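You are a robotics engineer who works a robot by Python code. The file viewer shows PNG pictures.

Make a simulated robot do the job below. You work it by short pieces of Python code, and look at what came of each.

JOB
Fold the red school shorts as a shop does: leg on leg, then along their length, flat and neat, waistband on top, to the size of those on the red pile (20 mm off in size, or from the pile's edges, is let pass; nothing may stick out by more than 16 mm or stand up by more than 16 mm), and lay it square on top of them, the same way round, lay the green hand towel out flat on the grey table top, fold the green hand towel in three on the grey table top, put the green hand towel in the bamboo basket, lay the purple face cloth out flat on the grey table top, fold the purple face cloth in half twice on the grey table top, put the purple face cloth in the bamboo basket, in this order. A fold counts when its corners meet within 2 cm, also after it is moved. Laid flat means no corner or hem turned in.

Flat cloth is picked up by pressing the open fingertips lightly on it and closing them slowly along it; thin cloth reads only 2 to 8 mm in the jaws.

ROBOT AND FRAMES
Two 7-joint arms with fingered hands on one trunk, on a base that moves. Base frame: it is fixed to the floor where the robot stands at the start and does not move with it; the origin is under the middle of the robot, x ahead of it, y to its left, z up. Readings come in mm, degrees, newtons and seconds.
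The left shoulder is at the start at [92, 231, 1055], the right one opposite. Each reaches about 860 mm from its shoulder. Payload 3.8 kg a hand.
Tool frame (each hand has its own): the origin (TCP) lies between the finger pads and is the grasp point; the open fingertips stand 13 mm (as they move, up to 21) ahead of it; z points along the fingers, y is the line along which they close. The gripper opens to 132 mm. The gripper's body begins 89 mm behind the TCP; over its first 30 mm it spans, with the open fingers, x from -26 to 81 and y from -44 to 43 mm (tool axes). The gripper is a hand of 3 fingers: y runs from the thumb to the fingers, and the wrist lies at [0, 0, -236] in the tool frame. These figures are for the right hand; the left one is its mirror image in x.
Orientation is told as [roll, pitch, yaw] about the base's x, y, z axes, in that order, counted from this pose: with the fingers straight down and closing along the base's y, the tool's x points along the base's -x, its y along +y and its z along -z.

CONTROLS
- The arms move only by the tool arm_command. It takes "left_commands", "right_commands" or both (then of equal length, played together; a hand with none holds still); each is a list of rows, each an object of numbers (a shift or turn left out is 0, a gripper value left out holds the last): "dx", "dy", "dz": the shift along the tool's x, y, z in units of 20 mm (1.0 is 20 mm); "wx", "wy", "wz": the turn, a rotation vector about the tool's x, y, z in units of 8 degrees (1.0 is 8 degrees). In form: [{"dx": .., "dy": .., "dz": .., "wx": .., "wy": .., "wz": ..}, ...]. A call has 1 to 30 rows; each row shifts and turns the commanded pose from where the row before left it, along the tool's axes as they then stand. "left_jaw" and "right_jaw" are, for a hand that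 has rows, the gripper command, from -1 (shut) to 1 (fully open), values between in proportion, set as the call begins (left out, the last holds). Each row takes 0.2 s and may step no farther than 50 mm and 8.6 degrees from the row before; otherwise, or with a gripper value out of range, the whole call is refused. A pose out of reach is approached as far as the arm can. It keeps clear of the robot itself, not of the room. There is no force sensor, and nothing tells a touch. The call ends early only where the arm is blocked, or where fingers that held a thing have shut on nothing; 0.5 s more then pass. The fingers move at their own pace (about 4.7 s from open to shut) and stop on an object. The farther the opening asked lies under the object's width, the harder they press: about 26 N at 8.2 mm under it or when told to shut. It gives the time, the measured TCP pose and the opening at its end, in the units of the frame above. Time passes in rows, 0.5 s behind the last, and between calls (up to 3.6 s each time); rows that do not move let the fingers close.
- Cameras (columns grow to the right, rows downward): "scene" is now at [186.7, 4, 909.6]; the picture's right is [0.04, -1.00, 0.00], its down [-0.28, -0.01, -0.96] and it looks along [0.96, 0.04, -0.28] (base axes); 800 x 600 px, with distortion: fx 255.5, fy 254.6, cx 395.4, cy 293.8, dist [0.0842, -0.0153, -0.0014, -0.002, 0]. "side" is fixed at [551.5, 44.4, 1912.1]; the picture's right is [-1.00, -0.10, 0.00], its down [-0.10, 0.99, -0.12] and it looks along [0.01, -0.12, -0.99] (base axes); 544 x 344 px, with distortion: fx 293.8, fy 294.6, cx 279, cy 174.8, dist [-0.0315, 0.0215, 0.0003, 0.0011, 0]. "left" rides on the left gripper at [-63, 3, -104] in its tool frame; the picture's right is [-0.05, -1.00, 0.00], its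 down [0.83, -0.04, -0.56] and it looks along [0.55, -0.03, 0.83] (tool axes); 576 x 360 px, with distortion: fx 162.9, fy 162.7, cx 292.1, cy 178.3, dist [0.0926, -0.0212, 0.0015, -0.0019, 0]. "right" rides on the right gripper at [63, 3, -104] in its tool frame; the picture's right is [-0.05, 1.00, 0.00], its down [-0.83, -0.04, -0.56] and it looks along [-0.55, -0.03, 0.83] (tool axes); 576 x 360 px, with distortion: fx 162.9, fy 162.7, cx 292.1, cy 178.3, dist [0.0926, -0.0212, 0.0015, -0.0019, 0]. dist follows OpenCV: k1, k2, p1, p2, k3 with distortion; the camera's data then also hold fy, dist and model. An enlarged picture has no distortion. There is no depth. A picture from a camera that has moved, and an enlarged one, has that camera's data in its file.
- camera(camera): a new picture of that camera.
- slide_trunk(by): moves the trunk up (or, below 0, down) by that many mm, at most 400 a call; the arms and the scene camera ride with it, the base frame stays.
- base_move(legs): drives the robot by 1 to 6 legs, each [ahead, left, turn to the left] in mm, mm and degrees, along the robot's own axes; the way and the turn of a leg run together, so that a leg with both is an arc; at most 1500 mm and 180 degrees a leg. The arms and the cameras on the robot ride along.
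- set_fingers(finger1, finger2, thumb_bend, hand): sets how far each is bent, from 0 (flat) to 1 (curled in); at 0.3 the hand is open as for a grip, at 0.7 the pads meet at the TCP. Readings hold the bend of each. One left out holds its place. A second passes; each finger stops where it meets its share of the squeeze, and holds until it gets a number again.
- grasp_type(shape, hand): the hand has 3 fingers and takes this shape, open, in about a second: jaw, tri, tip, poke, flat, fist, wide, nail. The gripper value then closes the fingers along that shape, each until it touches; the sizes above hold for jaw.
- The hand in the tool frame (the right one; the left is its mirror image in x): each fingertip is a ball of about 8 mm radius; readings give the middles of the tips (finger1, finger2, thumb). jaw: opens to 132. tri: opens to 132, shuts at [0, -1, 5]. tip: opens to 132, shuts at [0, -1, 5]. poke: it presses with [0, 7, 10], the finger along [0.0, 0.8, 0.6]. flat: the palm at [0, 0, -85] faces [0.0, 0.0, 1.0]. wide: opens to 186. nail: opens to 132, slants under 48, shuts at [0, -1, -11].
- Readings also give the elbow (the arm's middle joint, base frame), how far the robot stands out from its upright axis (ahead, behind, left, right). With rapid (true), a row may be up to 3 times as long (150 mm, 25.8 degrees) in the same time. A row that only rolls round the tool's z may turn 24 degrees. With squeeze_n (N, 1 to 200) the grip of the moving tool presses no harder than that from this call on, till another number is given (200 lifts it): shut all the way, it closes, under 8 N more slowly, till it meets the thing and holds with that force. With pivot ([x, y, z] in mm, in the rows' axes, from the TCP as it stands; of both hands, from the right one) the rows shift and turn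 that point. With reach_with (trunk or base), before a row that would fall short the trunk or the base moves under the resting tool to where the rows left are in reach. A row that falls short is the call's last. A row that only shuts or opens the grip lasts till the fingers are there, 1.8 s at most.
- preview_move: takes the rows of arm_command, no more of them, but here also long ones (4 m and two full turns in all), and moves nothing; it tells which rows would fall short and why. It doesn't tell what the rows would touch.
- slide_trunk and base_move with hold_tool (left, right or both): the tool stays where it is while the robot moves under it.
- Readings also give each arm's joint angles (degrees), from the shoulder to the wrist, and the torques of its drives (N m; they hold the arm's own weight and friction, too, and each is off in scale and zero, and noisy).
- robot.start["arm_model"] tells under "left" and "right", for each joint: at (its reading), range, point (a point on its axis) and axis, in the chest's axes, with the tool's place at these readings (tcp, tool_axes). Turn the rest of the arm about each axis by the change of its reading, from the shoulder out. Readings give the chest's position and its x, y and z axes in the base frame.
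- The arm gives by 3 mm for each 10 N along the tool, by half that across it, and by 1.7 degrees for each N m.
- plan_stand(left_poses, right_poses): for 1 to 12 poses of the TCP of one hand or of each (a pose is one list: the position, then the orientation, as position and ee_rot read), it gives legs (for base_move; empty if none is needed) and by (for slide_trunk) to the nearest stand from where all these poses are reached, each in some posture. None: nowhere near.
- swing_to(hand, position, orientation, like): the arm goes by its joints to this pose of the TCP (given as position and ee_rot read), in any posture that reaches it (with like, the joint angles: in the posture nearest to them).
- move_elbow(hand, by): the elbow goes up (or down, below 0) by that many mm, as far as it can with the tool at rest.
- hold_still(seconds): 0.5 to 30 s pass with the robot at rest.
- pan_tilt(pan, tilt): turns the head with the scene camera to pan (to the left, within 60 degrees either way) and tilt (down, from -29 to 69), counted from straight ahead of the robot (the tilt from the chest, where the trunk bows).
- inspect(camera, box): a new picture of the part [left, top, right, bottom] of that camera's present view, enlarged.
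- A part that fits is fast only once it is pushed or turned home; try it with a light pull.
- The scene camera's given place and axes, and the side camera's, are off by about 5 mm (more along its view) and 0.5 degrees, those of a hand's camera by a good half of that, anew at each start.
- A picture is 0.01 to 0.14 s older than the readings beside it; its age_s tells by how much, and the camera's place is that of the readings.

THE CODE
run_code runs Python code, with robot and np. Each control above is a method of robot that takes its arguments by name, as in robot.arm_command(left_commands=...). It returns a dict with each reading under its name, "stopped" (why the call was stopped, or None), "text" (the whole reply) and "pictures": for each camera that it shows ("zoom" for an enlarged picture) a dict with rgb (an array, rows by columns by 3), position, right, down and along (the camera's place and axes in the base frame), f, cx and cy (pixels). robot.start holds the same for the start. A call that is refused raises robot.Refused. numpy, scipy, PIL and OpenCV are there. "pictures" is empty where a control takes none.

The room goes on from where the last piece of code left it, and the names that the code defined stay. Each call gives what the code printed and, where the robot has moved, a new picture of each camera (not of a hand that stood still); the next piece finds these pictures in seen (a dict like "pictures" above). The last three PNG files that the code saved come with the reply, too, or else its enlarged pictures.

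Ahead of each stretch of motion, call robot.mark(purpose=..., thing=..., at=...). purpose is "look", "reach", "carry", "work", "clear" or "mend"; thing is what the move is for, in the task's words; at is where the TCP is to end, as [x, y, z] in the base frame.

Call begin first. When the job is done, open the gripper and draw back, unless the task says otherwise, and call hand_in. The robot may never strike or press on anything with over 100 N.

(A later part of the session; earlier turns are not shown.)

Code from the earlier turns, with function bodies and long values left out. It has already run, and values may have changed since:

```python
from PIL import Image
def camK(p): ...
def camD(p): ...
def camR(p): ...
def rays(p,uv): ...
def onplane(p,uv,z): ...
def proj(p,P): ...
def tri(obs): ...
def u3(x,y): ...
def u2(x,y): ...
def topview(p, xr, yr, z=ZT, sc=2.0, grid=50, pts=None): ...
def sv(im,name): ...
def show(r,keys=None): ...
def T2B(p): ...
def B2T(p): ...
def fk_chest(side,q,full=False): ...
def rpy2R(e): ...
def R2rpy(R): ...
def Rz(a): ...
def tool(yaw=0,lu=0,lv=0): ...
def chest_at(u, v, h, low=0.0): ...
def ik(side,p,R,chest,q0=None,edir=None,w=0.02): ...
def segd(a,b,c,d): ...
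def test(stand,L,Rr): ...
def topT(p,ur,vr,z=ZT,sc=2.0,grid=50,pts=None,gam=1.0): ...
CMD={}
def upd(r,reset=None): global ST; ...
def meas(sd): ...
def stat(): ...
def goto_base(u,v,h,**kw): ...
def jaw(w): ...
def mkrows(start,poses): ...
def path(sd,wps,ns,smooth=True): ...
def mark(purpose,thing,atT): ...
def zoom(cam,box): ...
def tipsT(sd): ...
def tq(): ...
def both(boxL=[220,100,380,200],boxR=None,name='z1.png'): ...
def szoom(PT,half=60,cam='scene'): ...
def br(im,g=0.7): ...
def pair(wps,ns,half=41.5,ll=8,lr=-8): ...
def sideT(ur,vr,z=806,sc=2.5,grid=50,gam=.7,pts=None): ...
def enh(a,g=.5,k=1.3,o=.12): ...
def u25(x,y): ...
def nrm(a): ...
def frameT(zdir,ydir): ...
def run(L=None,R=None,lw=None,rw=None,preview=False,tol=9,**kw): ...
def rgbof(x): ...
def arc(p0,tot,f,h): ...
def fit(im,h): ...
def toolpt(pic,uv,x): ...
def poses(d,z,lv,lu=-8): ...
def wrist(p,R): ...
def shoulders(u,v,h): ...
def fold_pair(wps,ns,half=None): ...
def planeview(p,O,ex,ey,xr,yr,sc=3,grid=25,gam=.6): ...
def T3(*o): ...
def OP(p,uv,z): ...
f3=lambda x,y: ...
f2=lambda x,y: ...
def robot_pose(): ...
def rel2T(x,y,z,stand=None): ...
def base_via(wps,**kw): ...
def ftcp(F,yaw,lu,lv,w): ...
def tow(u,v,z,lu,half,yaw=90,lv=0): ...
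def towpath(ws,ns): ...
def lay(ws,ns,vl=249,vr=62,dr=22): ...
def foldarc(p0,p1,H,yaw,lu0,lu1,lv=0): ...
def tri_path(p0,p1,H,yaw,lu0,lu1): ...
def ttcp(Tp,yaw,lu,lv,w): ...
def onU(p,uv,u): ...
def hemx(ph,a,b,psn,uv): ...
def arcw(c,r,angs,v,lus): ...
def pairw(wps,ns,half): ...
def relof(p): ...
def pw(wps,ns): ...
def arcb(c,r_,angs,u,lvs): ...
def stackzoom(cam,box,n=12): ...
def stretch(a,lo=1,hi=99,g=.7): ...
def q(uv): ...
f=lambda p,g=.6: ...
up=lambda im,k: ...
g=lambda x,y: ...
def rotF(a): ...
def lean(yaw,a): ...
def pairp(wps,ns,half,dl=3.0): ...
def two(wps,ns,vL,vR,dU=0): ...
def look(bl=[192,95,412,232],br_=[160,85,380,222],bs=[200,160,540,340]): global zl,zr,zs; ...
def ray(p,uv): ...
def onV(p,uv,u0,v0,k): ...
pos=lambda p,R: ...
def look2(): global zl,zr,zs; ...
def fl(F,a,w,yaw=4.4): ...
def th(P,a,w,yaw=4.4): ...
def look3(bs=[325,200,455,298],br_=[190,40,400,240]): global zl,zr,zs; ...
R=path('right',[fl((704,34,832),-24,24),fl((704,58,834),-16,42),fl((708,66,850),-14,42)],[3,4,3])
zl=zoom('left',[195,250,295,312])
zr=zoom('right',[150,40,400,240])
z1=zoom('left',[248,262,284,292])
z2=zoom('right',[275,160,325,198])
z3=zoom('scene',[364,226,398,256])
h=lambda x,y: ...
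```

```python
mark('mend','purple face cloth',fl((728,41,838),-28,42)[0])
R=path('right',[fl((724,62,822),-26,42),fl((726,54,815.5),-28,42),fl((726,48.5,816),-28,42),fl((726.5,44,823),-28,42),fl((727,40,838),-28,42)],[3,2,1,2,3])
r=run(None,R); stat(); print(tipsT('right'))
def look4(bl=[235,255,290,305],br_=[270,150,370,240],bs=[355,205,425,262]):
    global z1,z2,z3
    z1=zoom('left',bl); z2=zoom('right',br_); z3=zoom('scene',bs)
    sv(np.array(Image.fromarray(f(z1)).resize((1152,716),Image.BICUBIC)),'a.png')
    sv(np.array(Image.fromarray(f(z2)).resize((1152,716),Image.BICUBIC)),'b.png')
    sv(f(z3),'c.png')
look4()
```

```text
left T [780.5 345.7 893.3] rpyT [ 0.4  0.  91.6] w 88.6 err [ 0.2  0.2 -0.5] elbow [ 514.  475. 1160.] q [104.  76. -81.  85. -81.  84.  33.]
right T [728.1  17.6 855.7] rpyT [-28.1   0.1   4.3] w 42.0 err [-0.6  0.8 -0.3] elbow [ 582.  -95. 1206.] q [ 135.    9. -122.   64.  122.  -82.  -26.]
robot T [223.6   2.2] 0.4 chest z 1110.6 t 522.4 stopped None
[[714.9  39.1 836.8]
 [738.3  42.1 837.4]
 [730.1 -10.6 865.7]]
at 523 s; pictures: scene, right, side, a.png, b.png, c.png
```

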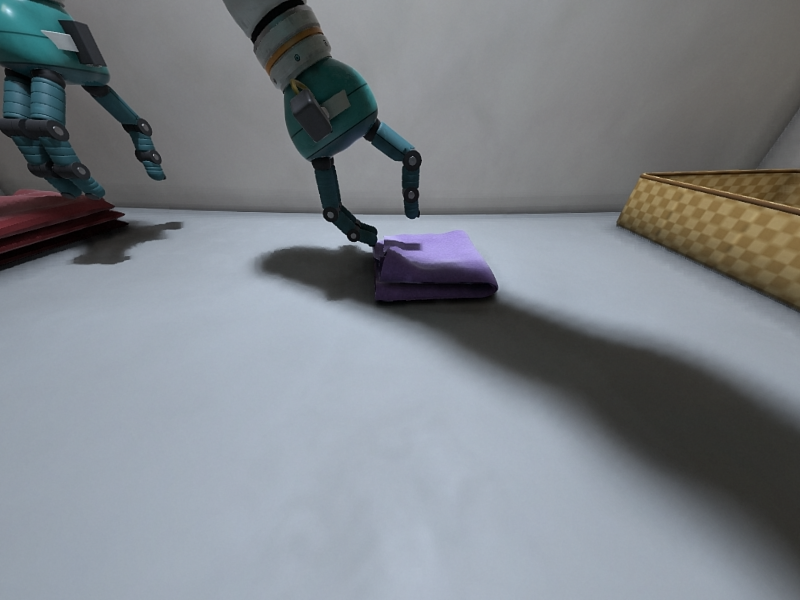

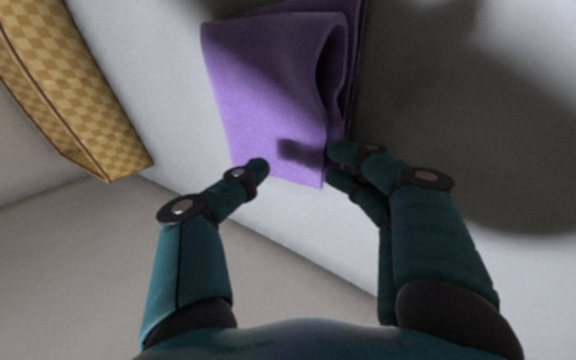

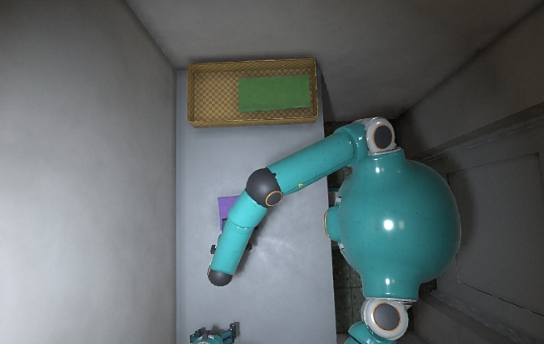

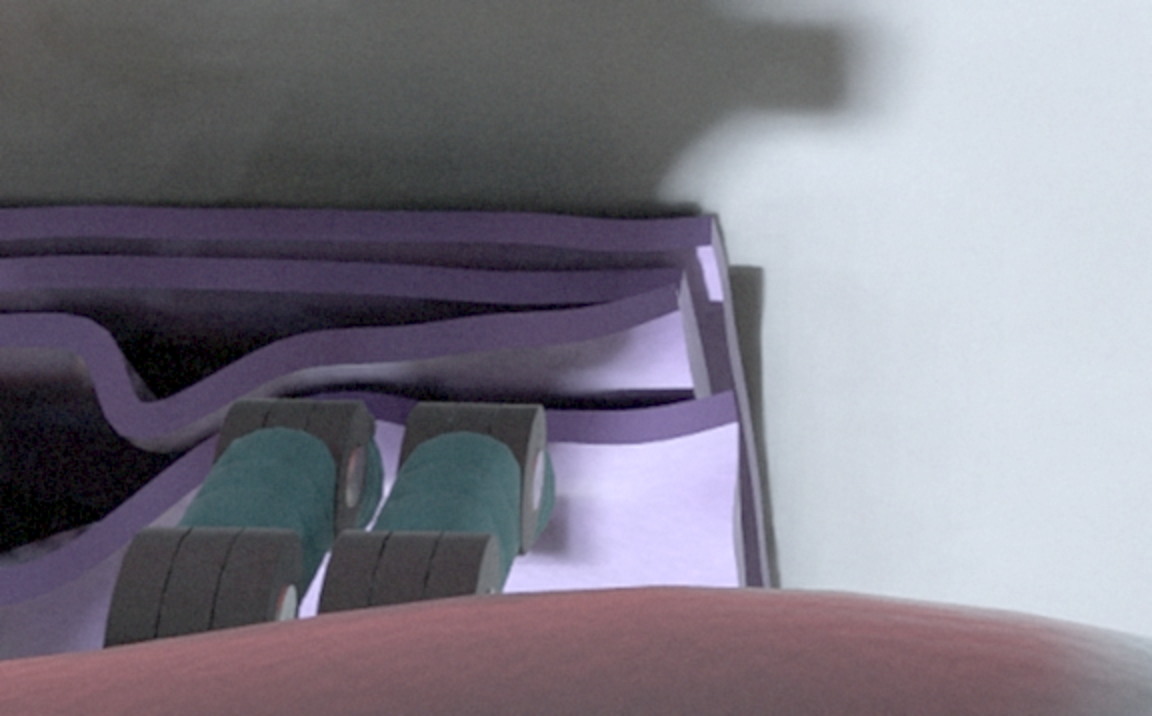

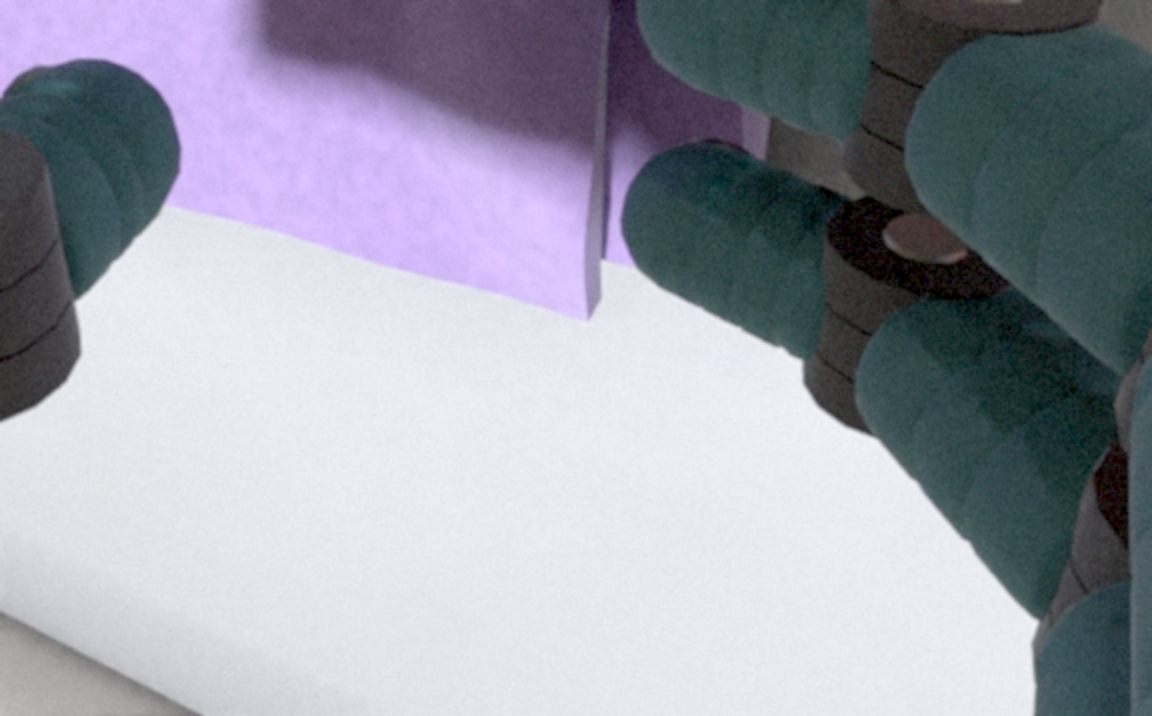

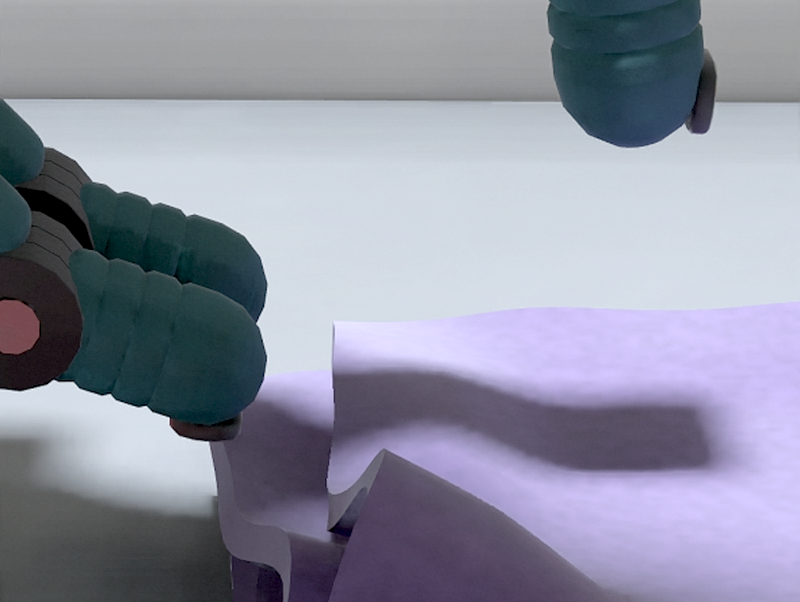

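```python
print('BR',T3((z1,h(738,422)),(z3,(335,322))),T3((z1,h(738,422)),(z2,h(588,320))),T3((z3,(335,322)),(z2,h(588,320))))
print('BL',onV(z1,h(712,232),700,41,0),'TL',onV(z1,h(684,285),700,37.5,0),'TR',onV(z1,h(679,300),700,44,0),'BR',onV(z1,h(736,408),700,28,0))
print(proj(z3,T2B([[762,41,804],[757,37,812],[757,44,816],[765,28,824],[714.9,39.1,836.8],[738.3,42.1,837.4]])))
im=sideT((600,810),(-160,90),z=815,sc=3.5,grid=50); sv(im,'a.png')
```

```text
BR (array([767.,  25., 824.]), [1.9, 1.9]) (array([765.,  32., 826.]), [3.1, 3.1]) (array([769.,  29., 819.]), [3.1, 3.1])
BL [761.6  41.  807.7] TL [758.2  37.5 813.5] TR [758.1  44.  818.8] BR [767.1  28.  825.2]
[[227.4 457.4]
 [251.3 417.9]
 [198.  389.9]
 [318.2 311.3]
 [199.6 364.2]
 [191.3 287.1]]
at 523 s; pictures: a.png
```

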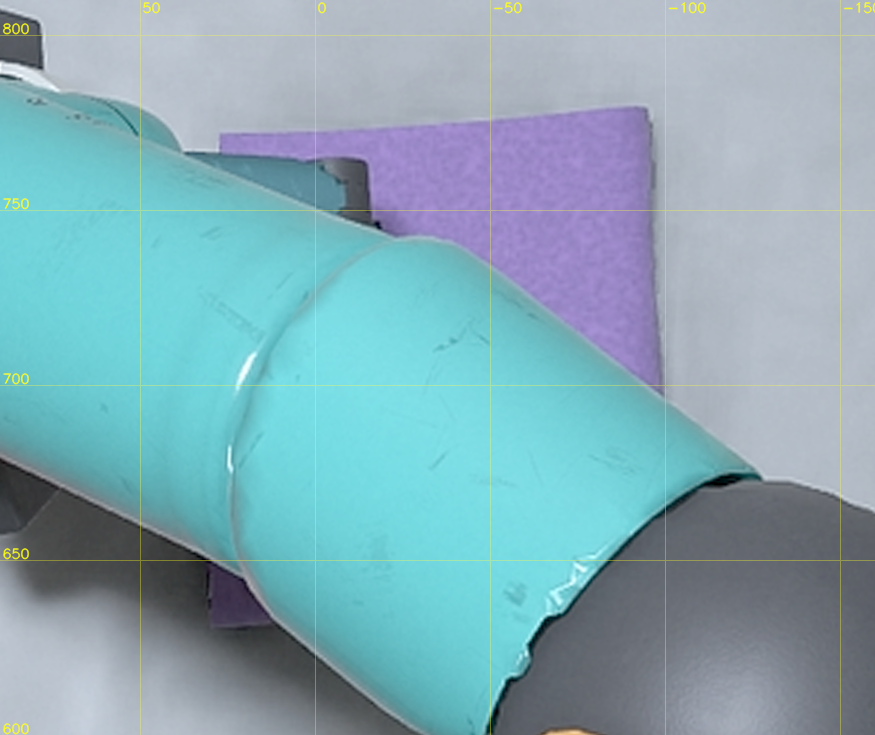

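```python
mark('work','purple face cloth',th((733,10,826),-8,42)[0])
R=path('right',[th((737,-2,848),-10,42),th((739,-2,825.3),-8,42),th((732.5,10.5,825.3),-8,42),th((732.5,10.5,825.3),-8,42),th((732.5,10.5,845),-10,42)],[3,3,4,1,3])
r=run(None,R); stat(); print(tipsT('right'))
look4(br_=[250,150,350,240])
```

```text
left T [780.5 345.7 893. ] rpyT [ 0.4  0.  91.6] w 88.6 err [ 0.2  0.2 -0.8] elbow [ 514.  475. 1161.] q [104.  75. -81.  85. -81.  83.  33.]
right T [729.8  41.1 843.2] rpyT [-9.9  0.1  4.3] w 42.2 err [-0.4  0.5 -0.5] elbow [ 597. -147. 1218.] q [ 134.   19. -118.   74.  122.  -67.  -26.]
robot T [223.5   2.2] 0.4 chest z 1111.1 t 525.8 stopped None
[[716.2  67.4 832.3]
 [739.7  70.1 833.2]
 [731.9  11.2 843.9]]
at 526 s; pictures: scene, right, side, a.png, b.png, c.png
```

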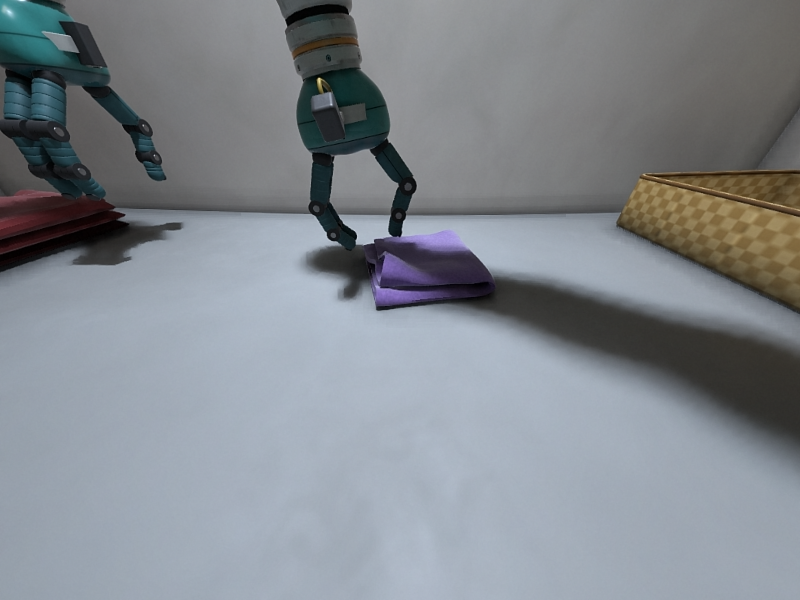

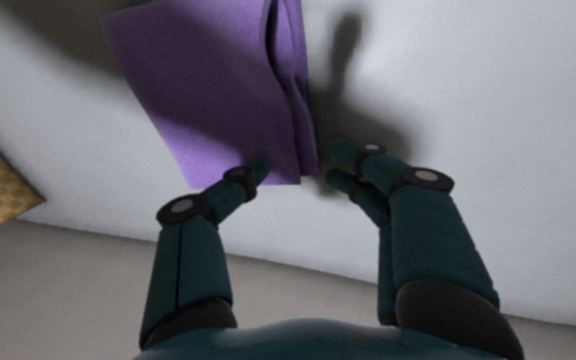

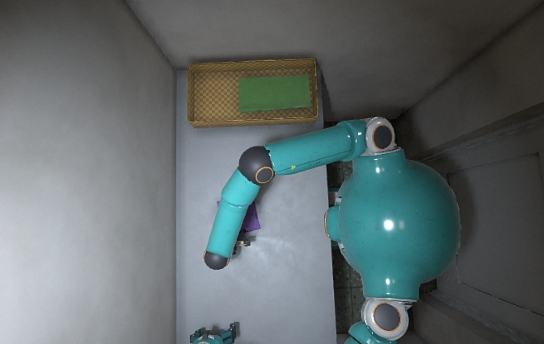

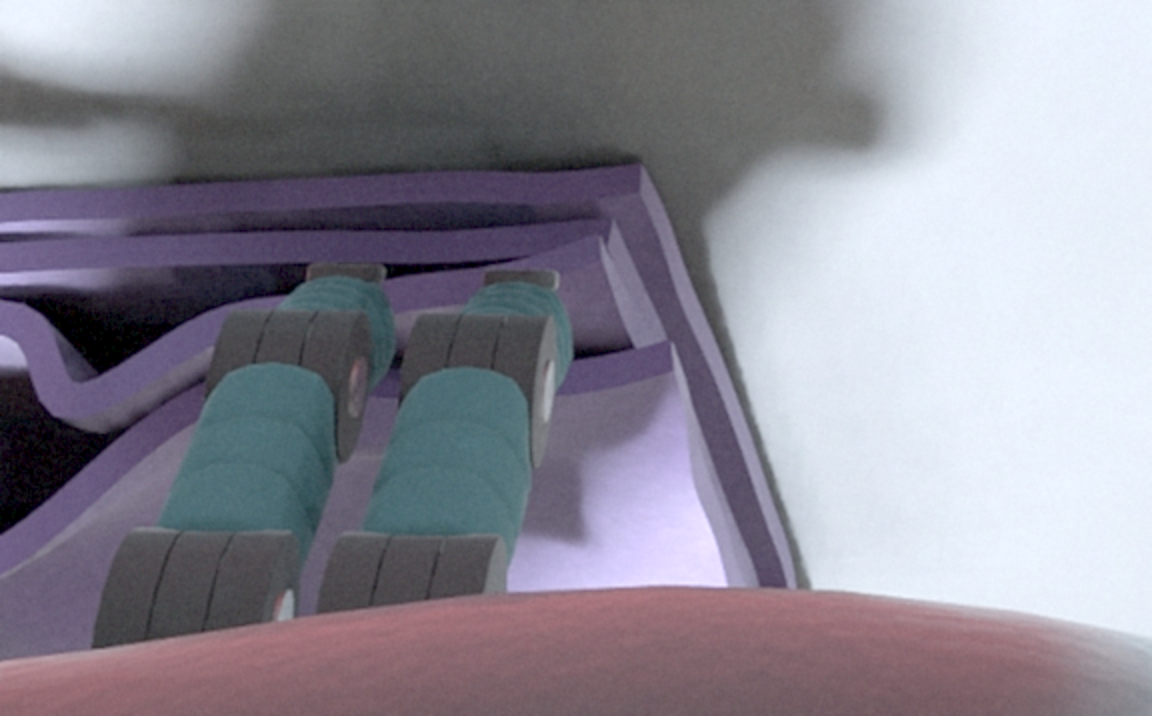

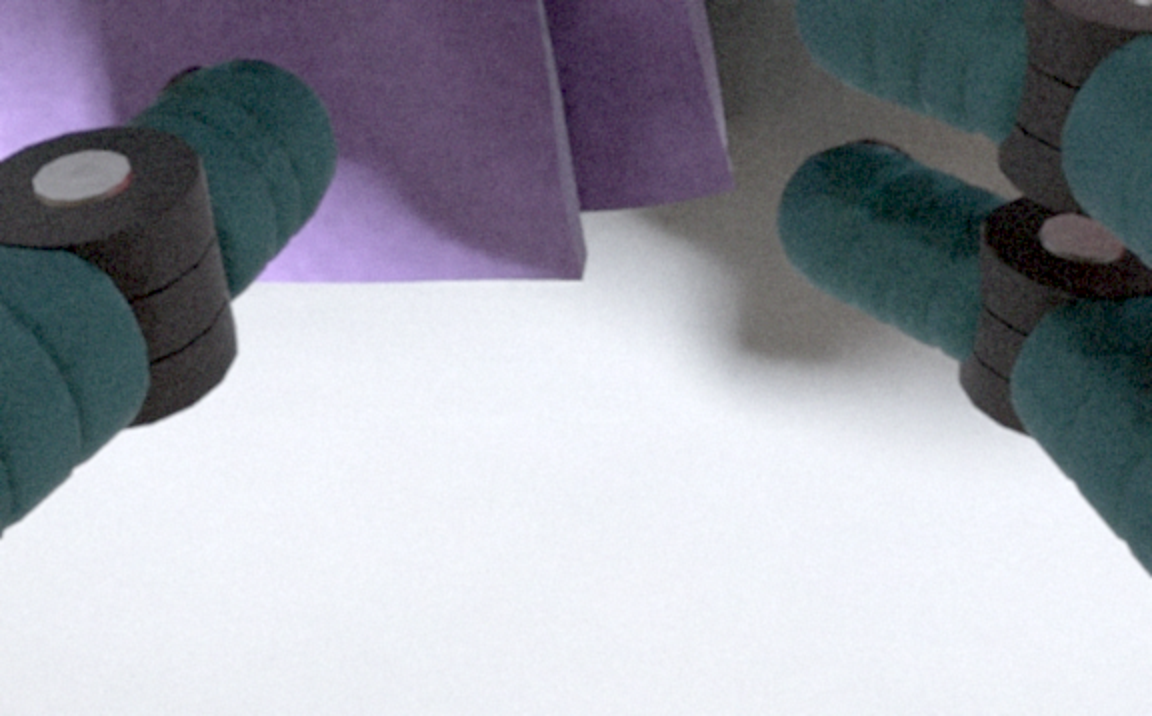

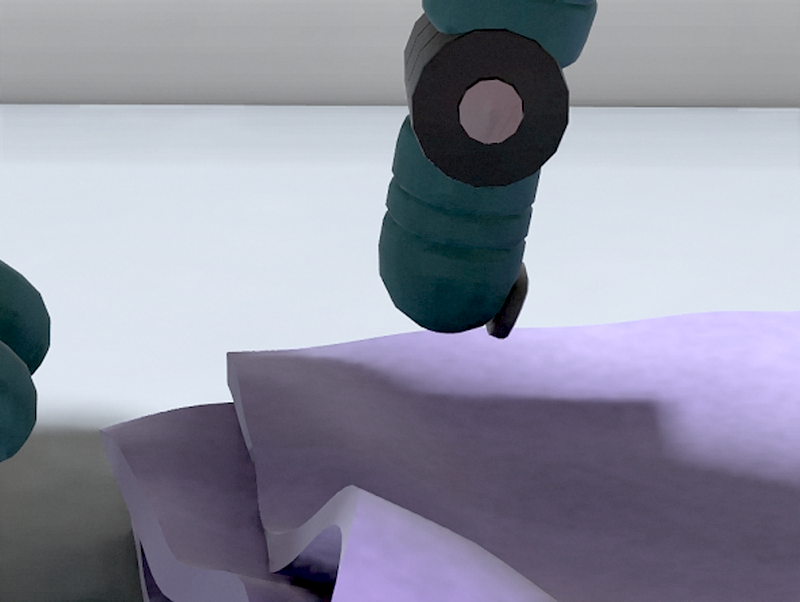

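```python
print('BR',T3((z1,h(673,371)),(z3,(228,352))),T3((z1,h(673,371)),(z2,h(583,278))),T3((z3,(228,352)),(z2,h(583,278))))
print('TR',T3((z1,h(602,265)),(z3,(100,430))),T3((z1,h(602,265)),(z2,h(733,190))),T3((z3,(100,430)),(z2,h(733,190))))
print('BL',OP(z1,h(641,165),804.5))
print(proj(z2,T2B(tipsT('right')))*2,proj(z1,T2B(tipsT('right')))*2,proj(z3,T2B(tipsT('right'))))
im=sideT((600,810),(-160,90),z=815,sc=3.5,grid=50); sv(im,'a.png')
zs=zoom('scene',[335,195,535,325]); sv(f(zs),'c.png')
zr=zoom('right',[90,0,390,210]); sv(np.array(Image.fromarray(f(zr)).resize((1152,716),Image.BICUBIC)),'b.png')
```

```text
BR (array([757.,  39., 824.]), [1.8, 1.8]) (array([757.,  46., 827.]), [2.4, 2.4]) (array([760.,  43., 820.]), [3.1, 3.1])
TR (array([747.,  55., 818.]), [2.3, 2.3]) (array([746.,  61., 822.]), [2.5, 2.5]) (array([749.,  59., 814.]), [3.0, 3.0])
BL [[751.1  52.3 804.5]]
[[822.9   8. ]
 [814.3 228.7]
 [207.7 153. ]] [[342.3 301. ]
 [522.8 306.1]
 [464.8 601.2]] [[-35.2 401.2]
 [-28.5 320.5]
 [439.  261.3]]
at 526 s; pictures: a.png, c.png, b.png
```

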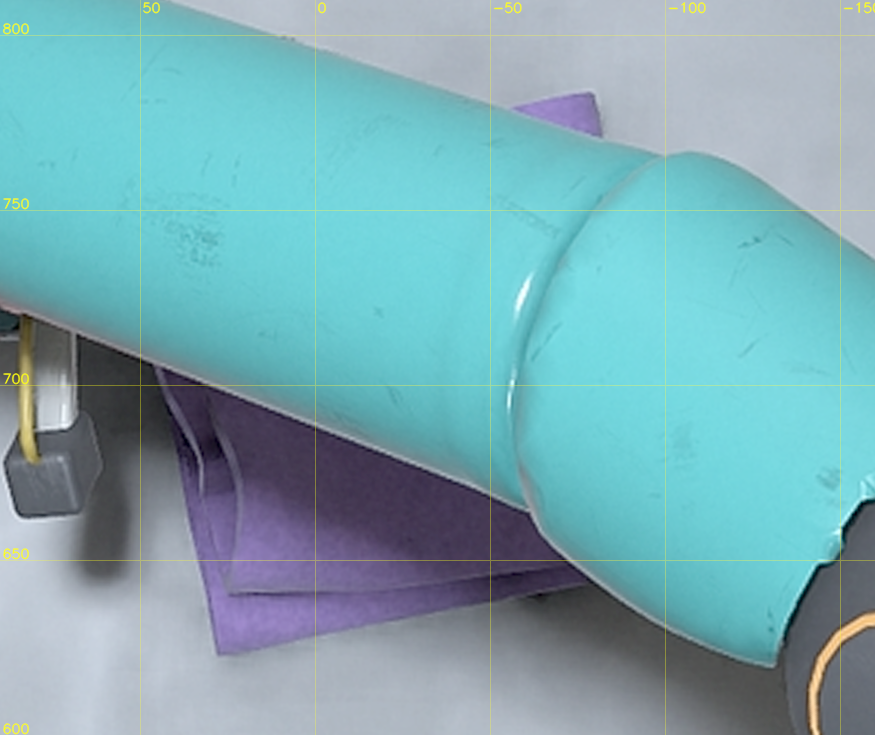

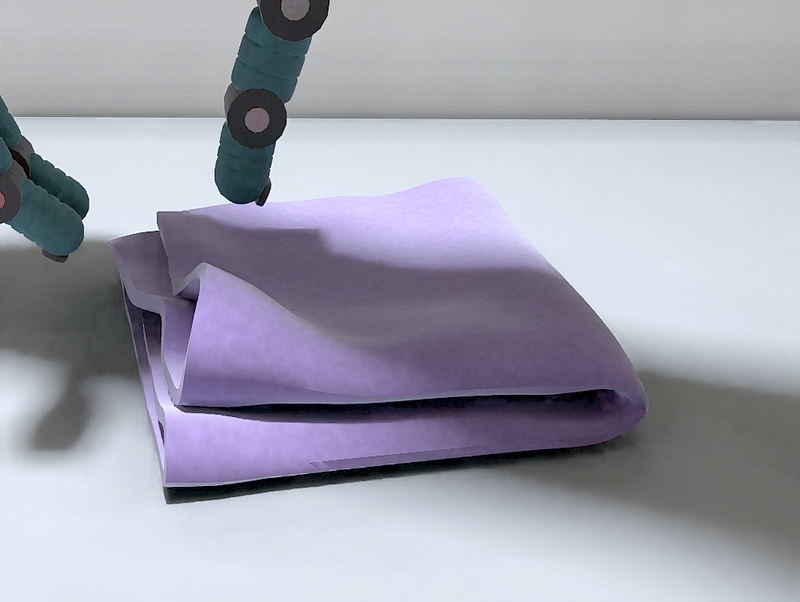

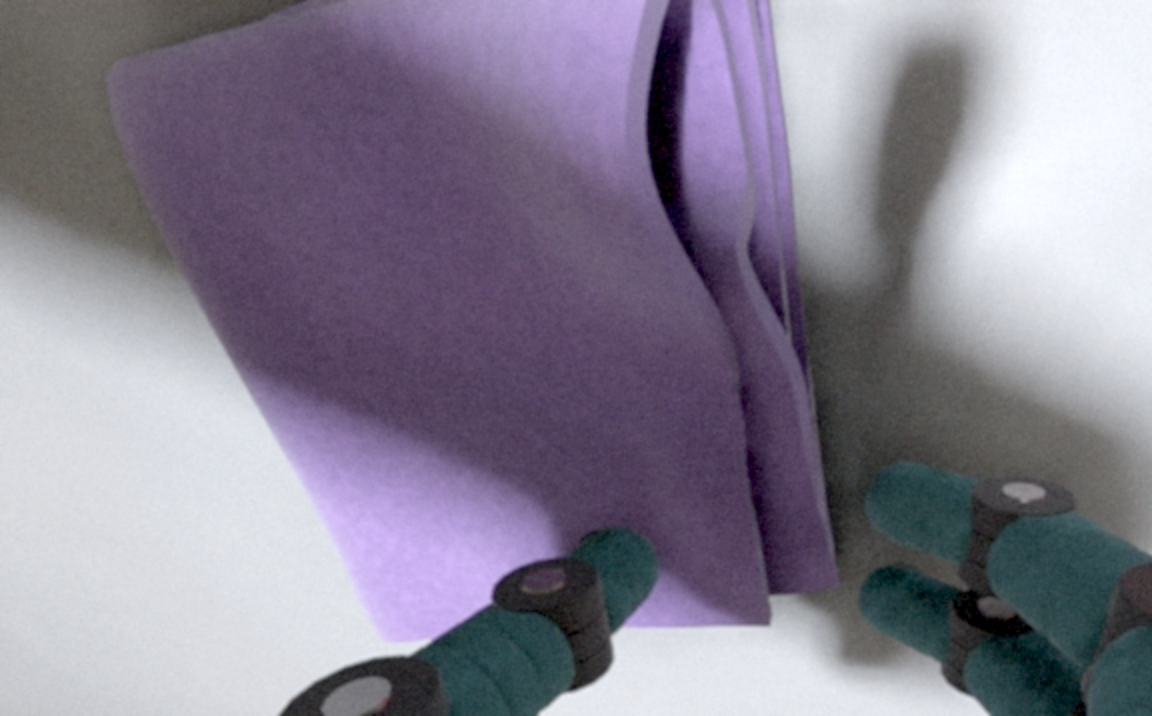

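```python
e1=np.array([np.cos(np.radians(11)),np.sin(np.radians(11)),0]); e2=np.array([-e1[1],e1[0],0])
H=np.array([736.4,36.8,0]); Z=np.array([0,0,1.])
mark('mend','purple face cloth',H-7*e2+833*Z)
R=path('right',[th(H-28*e2+842*Z,0,28,11),th(H-28*e2+827.5*Z,2,28,11)],[3,3])
r=run(None,R,rw=28); stat(); print(tipsT('right'))
look4(br_=[255,130,355,230],bs=[345,210,415,267])
```

```text
left T [780.5 345.9 893.3] rpyT [ 0.4  0.  91.6] w 88.6 err [ 0.3  0.4 -0.5] elbow [ 514.  475. 1161.] q [104.  75. -81.  85. -81.  83.  33.]
right T [737.4  32.6 831.9] rpyT [ 1.8 -0.1 11.1] w 27.4 err [ 0.   0.8 -0.4] elbow [ 609. -205. 1209.] q [ 129.   29. -114.   81.  119.  -58.  -35.]
robot T [223.6   2.2] 0.4 chest z 1111.0 t 527.4 stopped None
[[722.1  52.  825.9]
 [744.7  56.7 827.5]
 [742.2   9.7 827.3]]
at 527 s; pictures: scene, right, side, a.png, b.png, c.png
```

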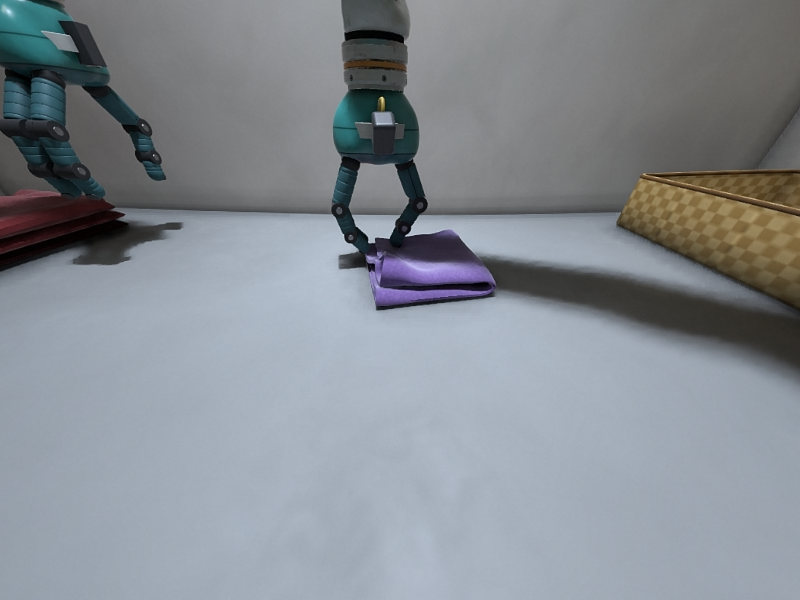

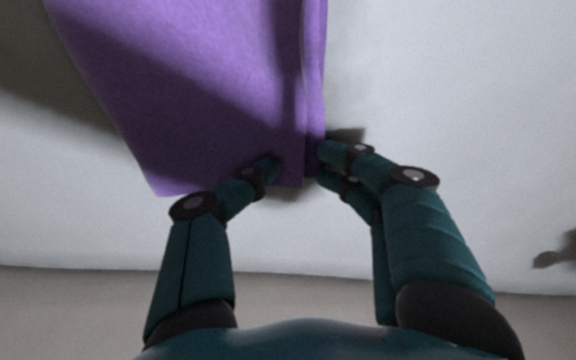

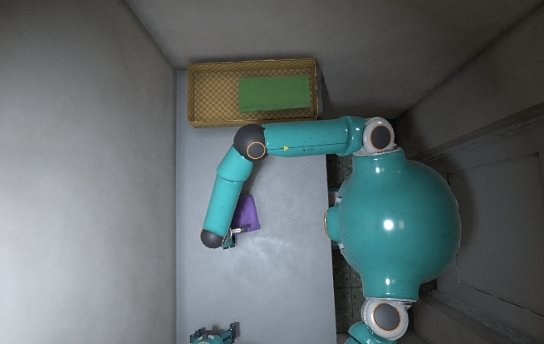

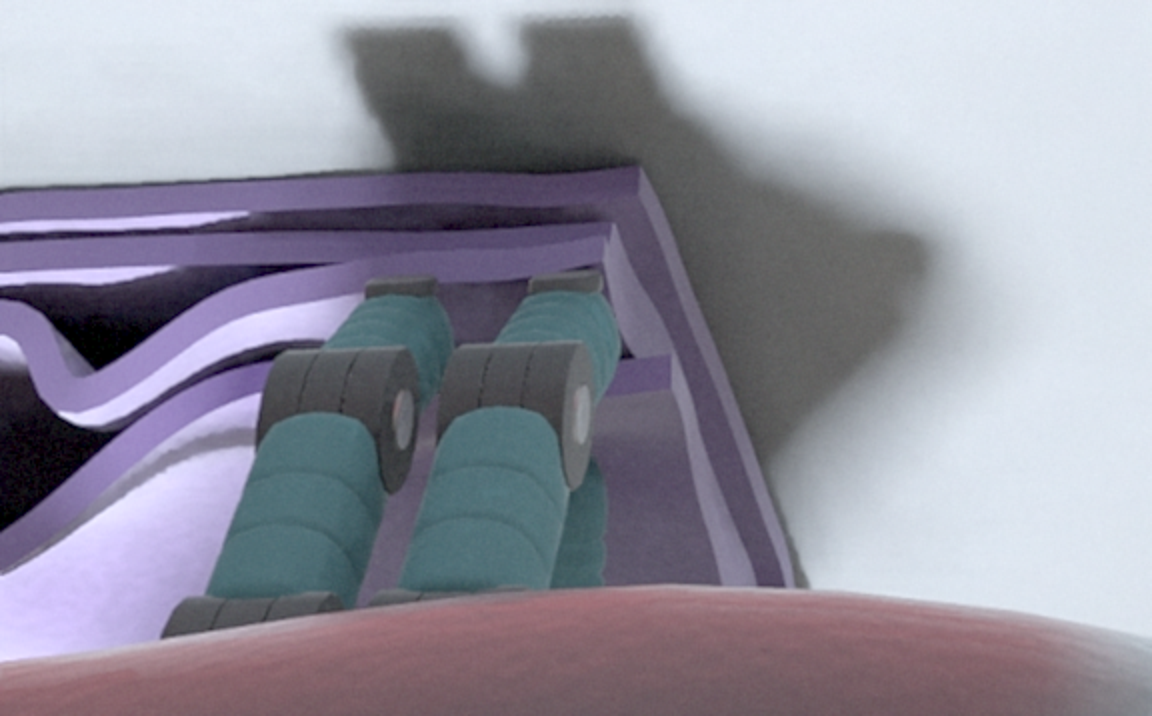

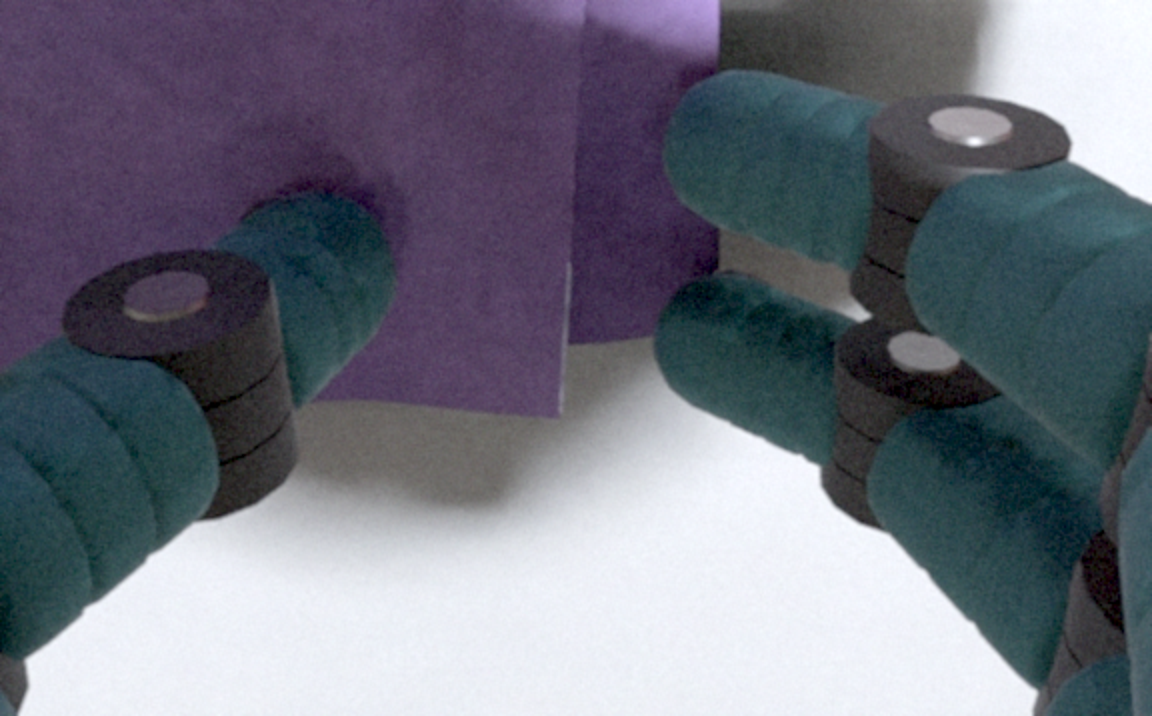

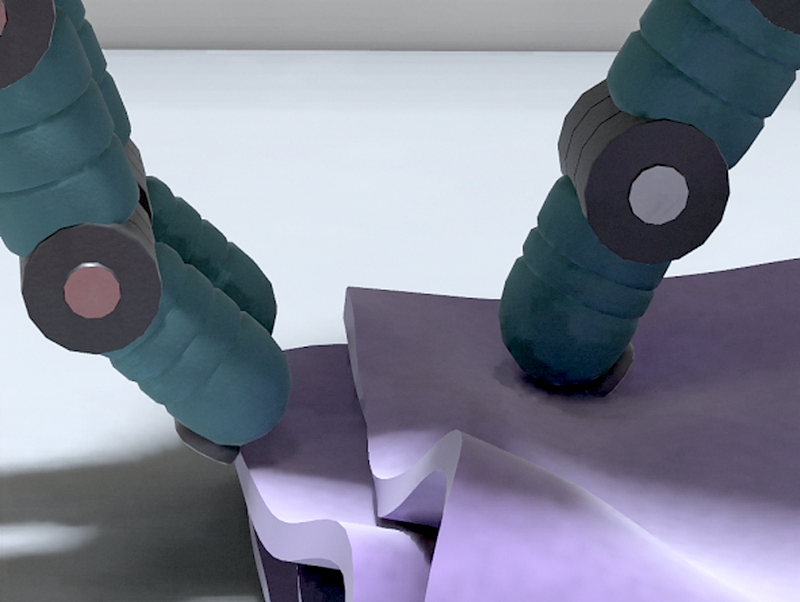

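```python
P0=H-28*e2+827*Z
R=path('right',[th(P0,6,28,11)],[1]); r=run(None,R)
R=path('right',[th(P0,7,22,11),th(P0+1*e2,10,2,11)],[1,4])
r=run(None,R,rw=1); stat(); print(tipsT('right'))
look4(br_=[255,130,355,230],bs=[345,205,425,270])
```

```text
left T [780.5 345.6 893.6] rpyT [ 0.4  0.  91.6] w 88.6 err [ 0.2  0.1 -0.2] elbow [ 514.  476. 1160.] q [104.  76. -81.  85. -81.  84.  33.]
right T [739.6  20.2 832.7] rpyT [10.1 -0.2 11.2] w 0.0 err [-0.2  0.9  0. ] elbow [ 611. -249. 1203.] q [ 126.   36. -112.   85.  120.  -52.  -40.]
robot T [223.6   2.2] 0.4 chest z 1110.2 t 529.6 stopped None
[[726.   24.2 827.1]
 [750.2  29.  827.3]
 [741.5  11.6 825.1]]
at 530 s; pictures: scene, right, side, a.png, b.png, c.png
```

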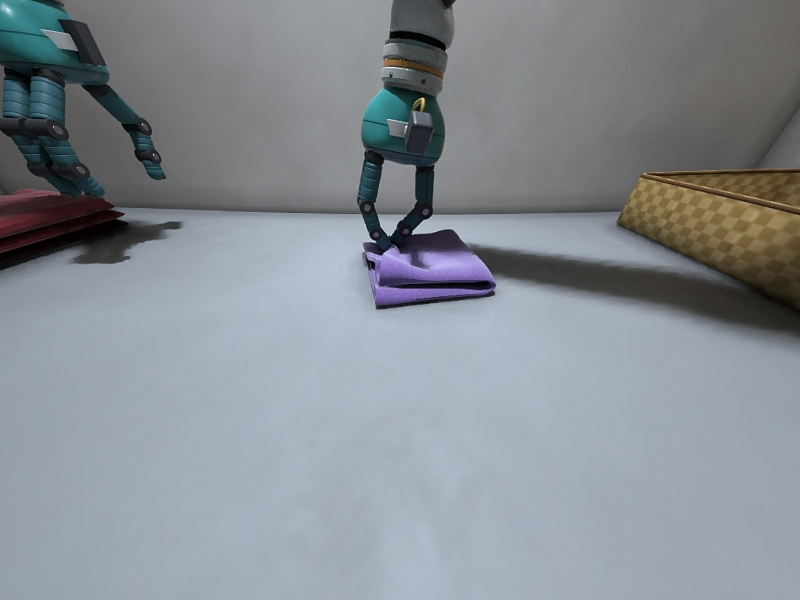

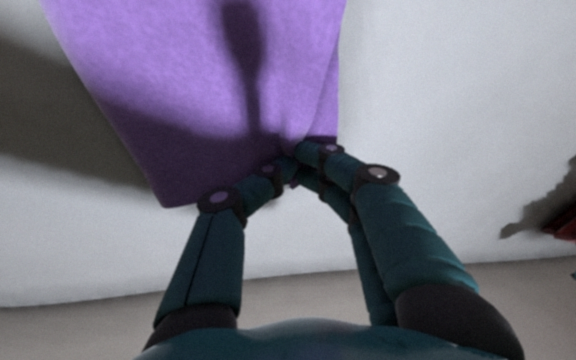

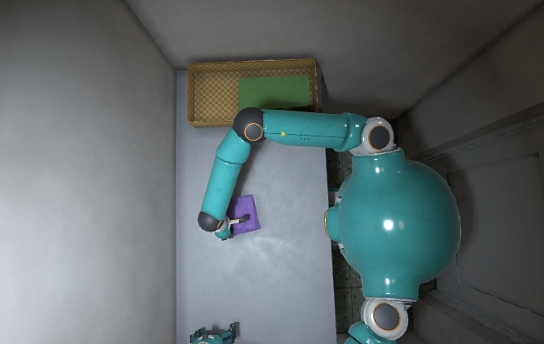

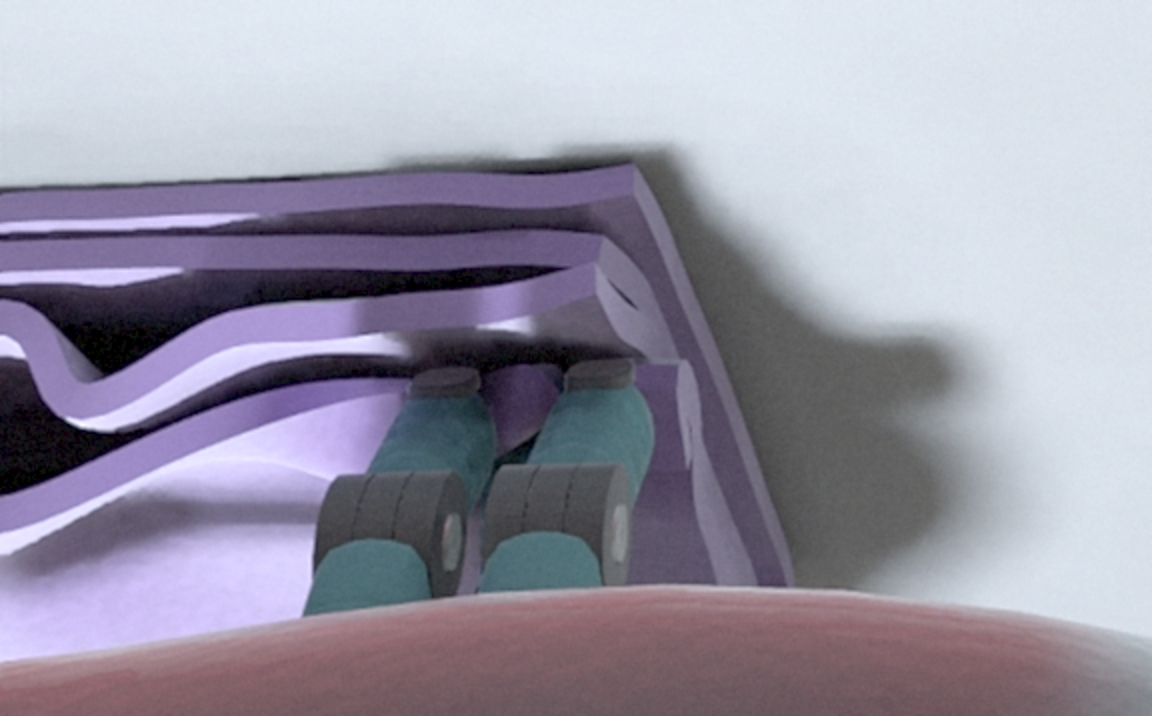

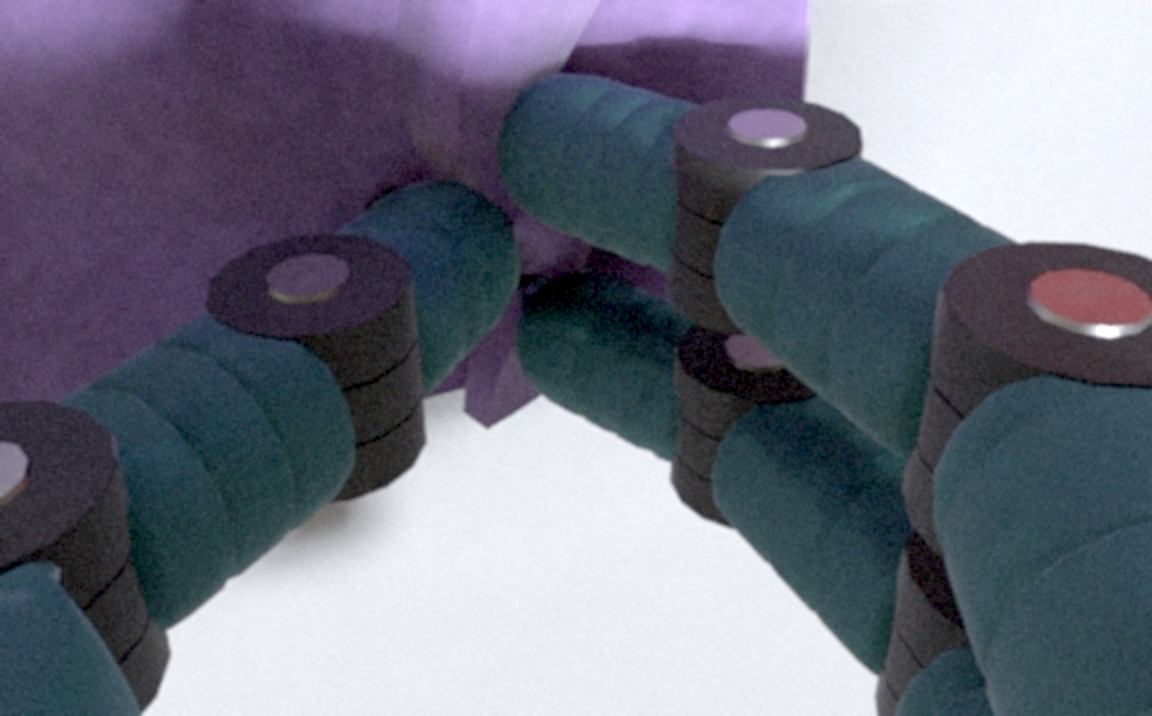

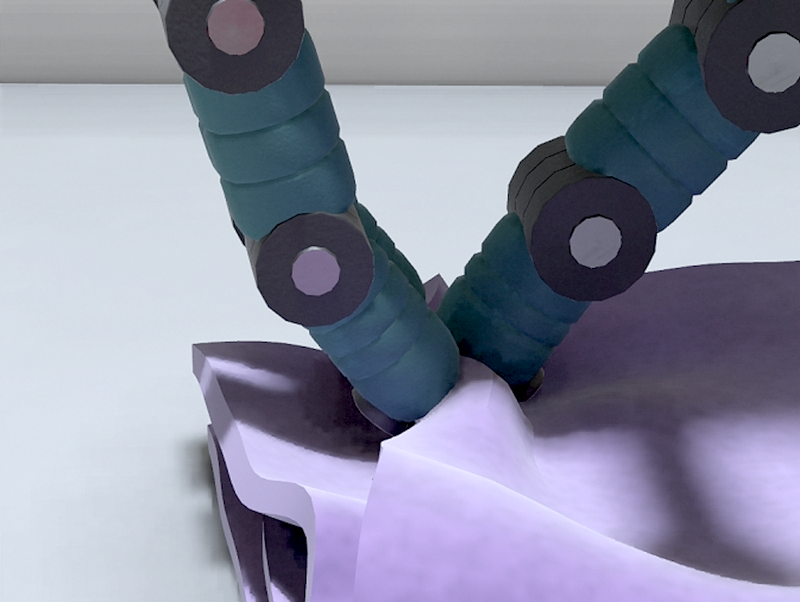

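```python
def foldfar():
    z=zoom('scene',[425,215,505,275]); return z
za=foldfar()
p=B2T(CMD['right'][0])
R=path('right',[(p+4*Z+1*e2,lean(11,7)),(p+5*Z+13*e2-2*e1,lean(11,0))],[1,3])
r=run(None,R); stat(); print(tipsT('right'))
zb=foldfar()
look4(br_=[140,100,360,237],bs=[345,205,425,270])
sv(np.vstack([np.hstack([f(za),f(zb)])]),'b.png')
```

```text
left T [780.6 345.5 893.5] rpyT [ 0.4  0.  91.6] w 88.6 err [ 0.3 -0.  -0.3] elbow [ 514.  476. 1160.] q [104.  76. -81.  85. -81.  84.  33.]
right T [735.3  31.9 837. ] rpyT [ 0.1  0.2 11.2] w 0.0 err [-0.1  0.2 -0.7] elbow [ 607. -197. 1216.] q [ 131.   28. -115.   80.  120.  -59.  -35.]
robot T [223.6   2.2] 0.4 chest z 1110.0 t 530.9 stopped None
[[722.4  34.  830.6]
 [746.   38.2 830.8]
 [736.8  23.1 831.6]]
at 531 s; pictures: scene, right, side, a.png, c.png, b.png
```

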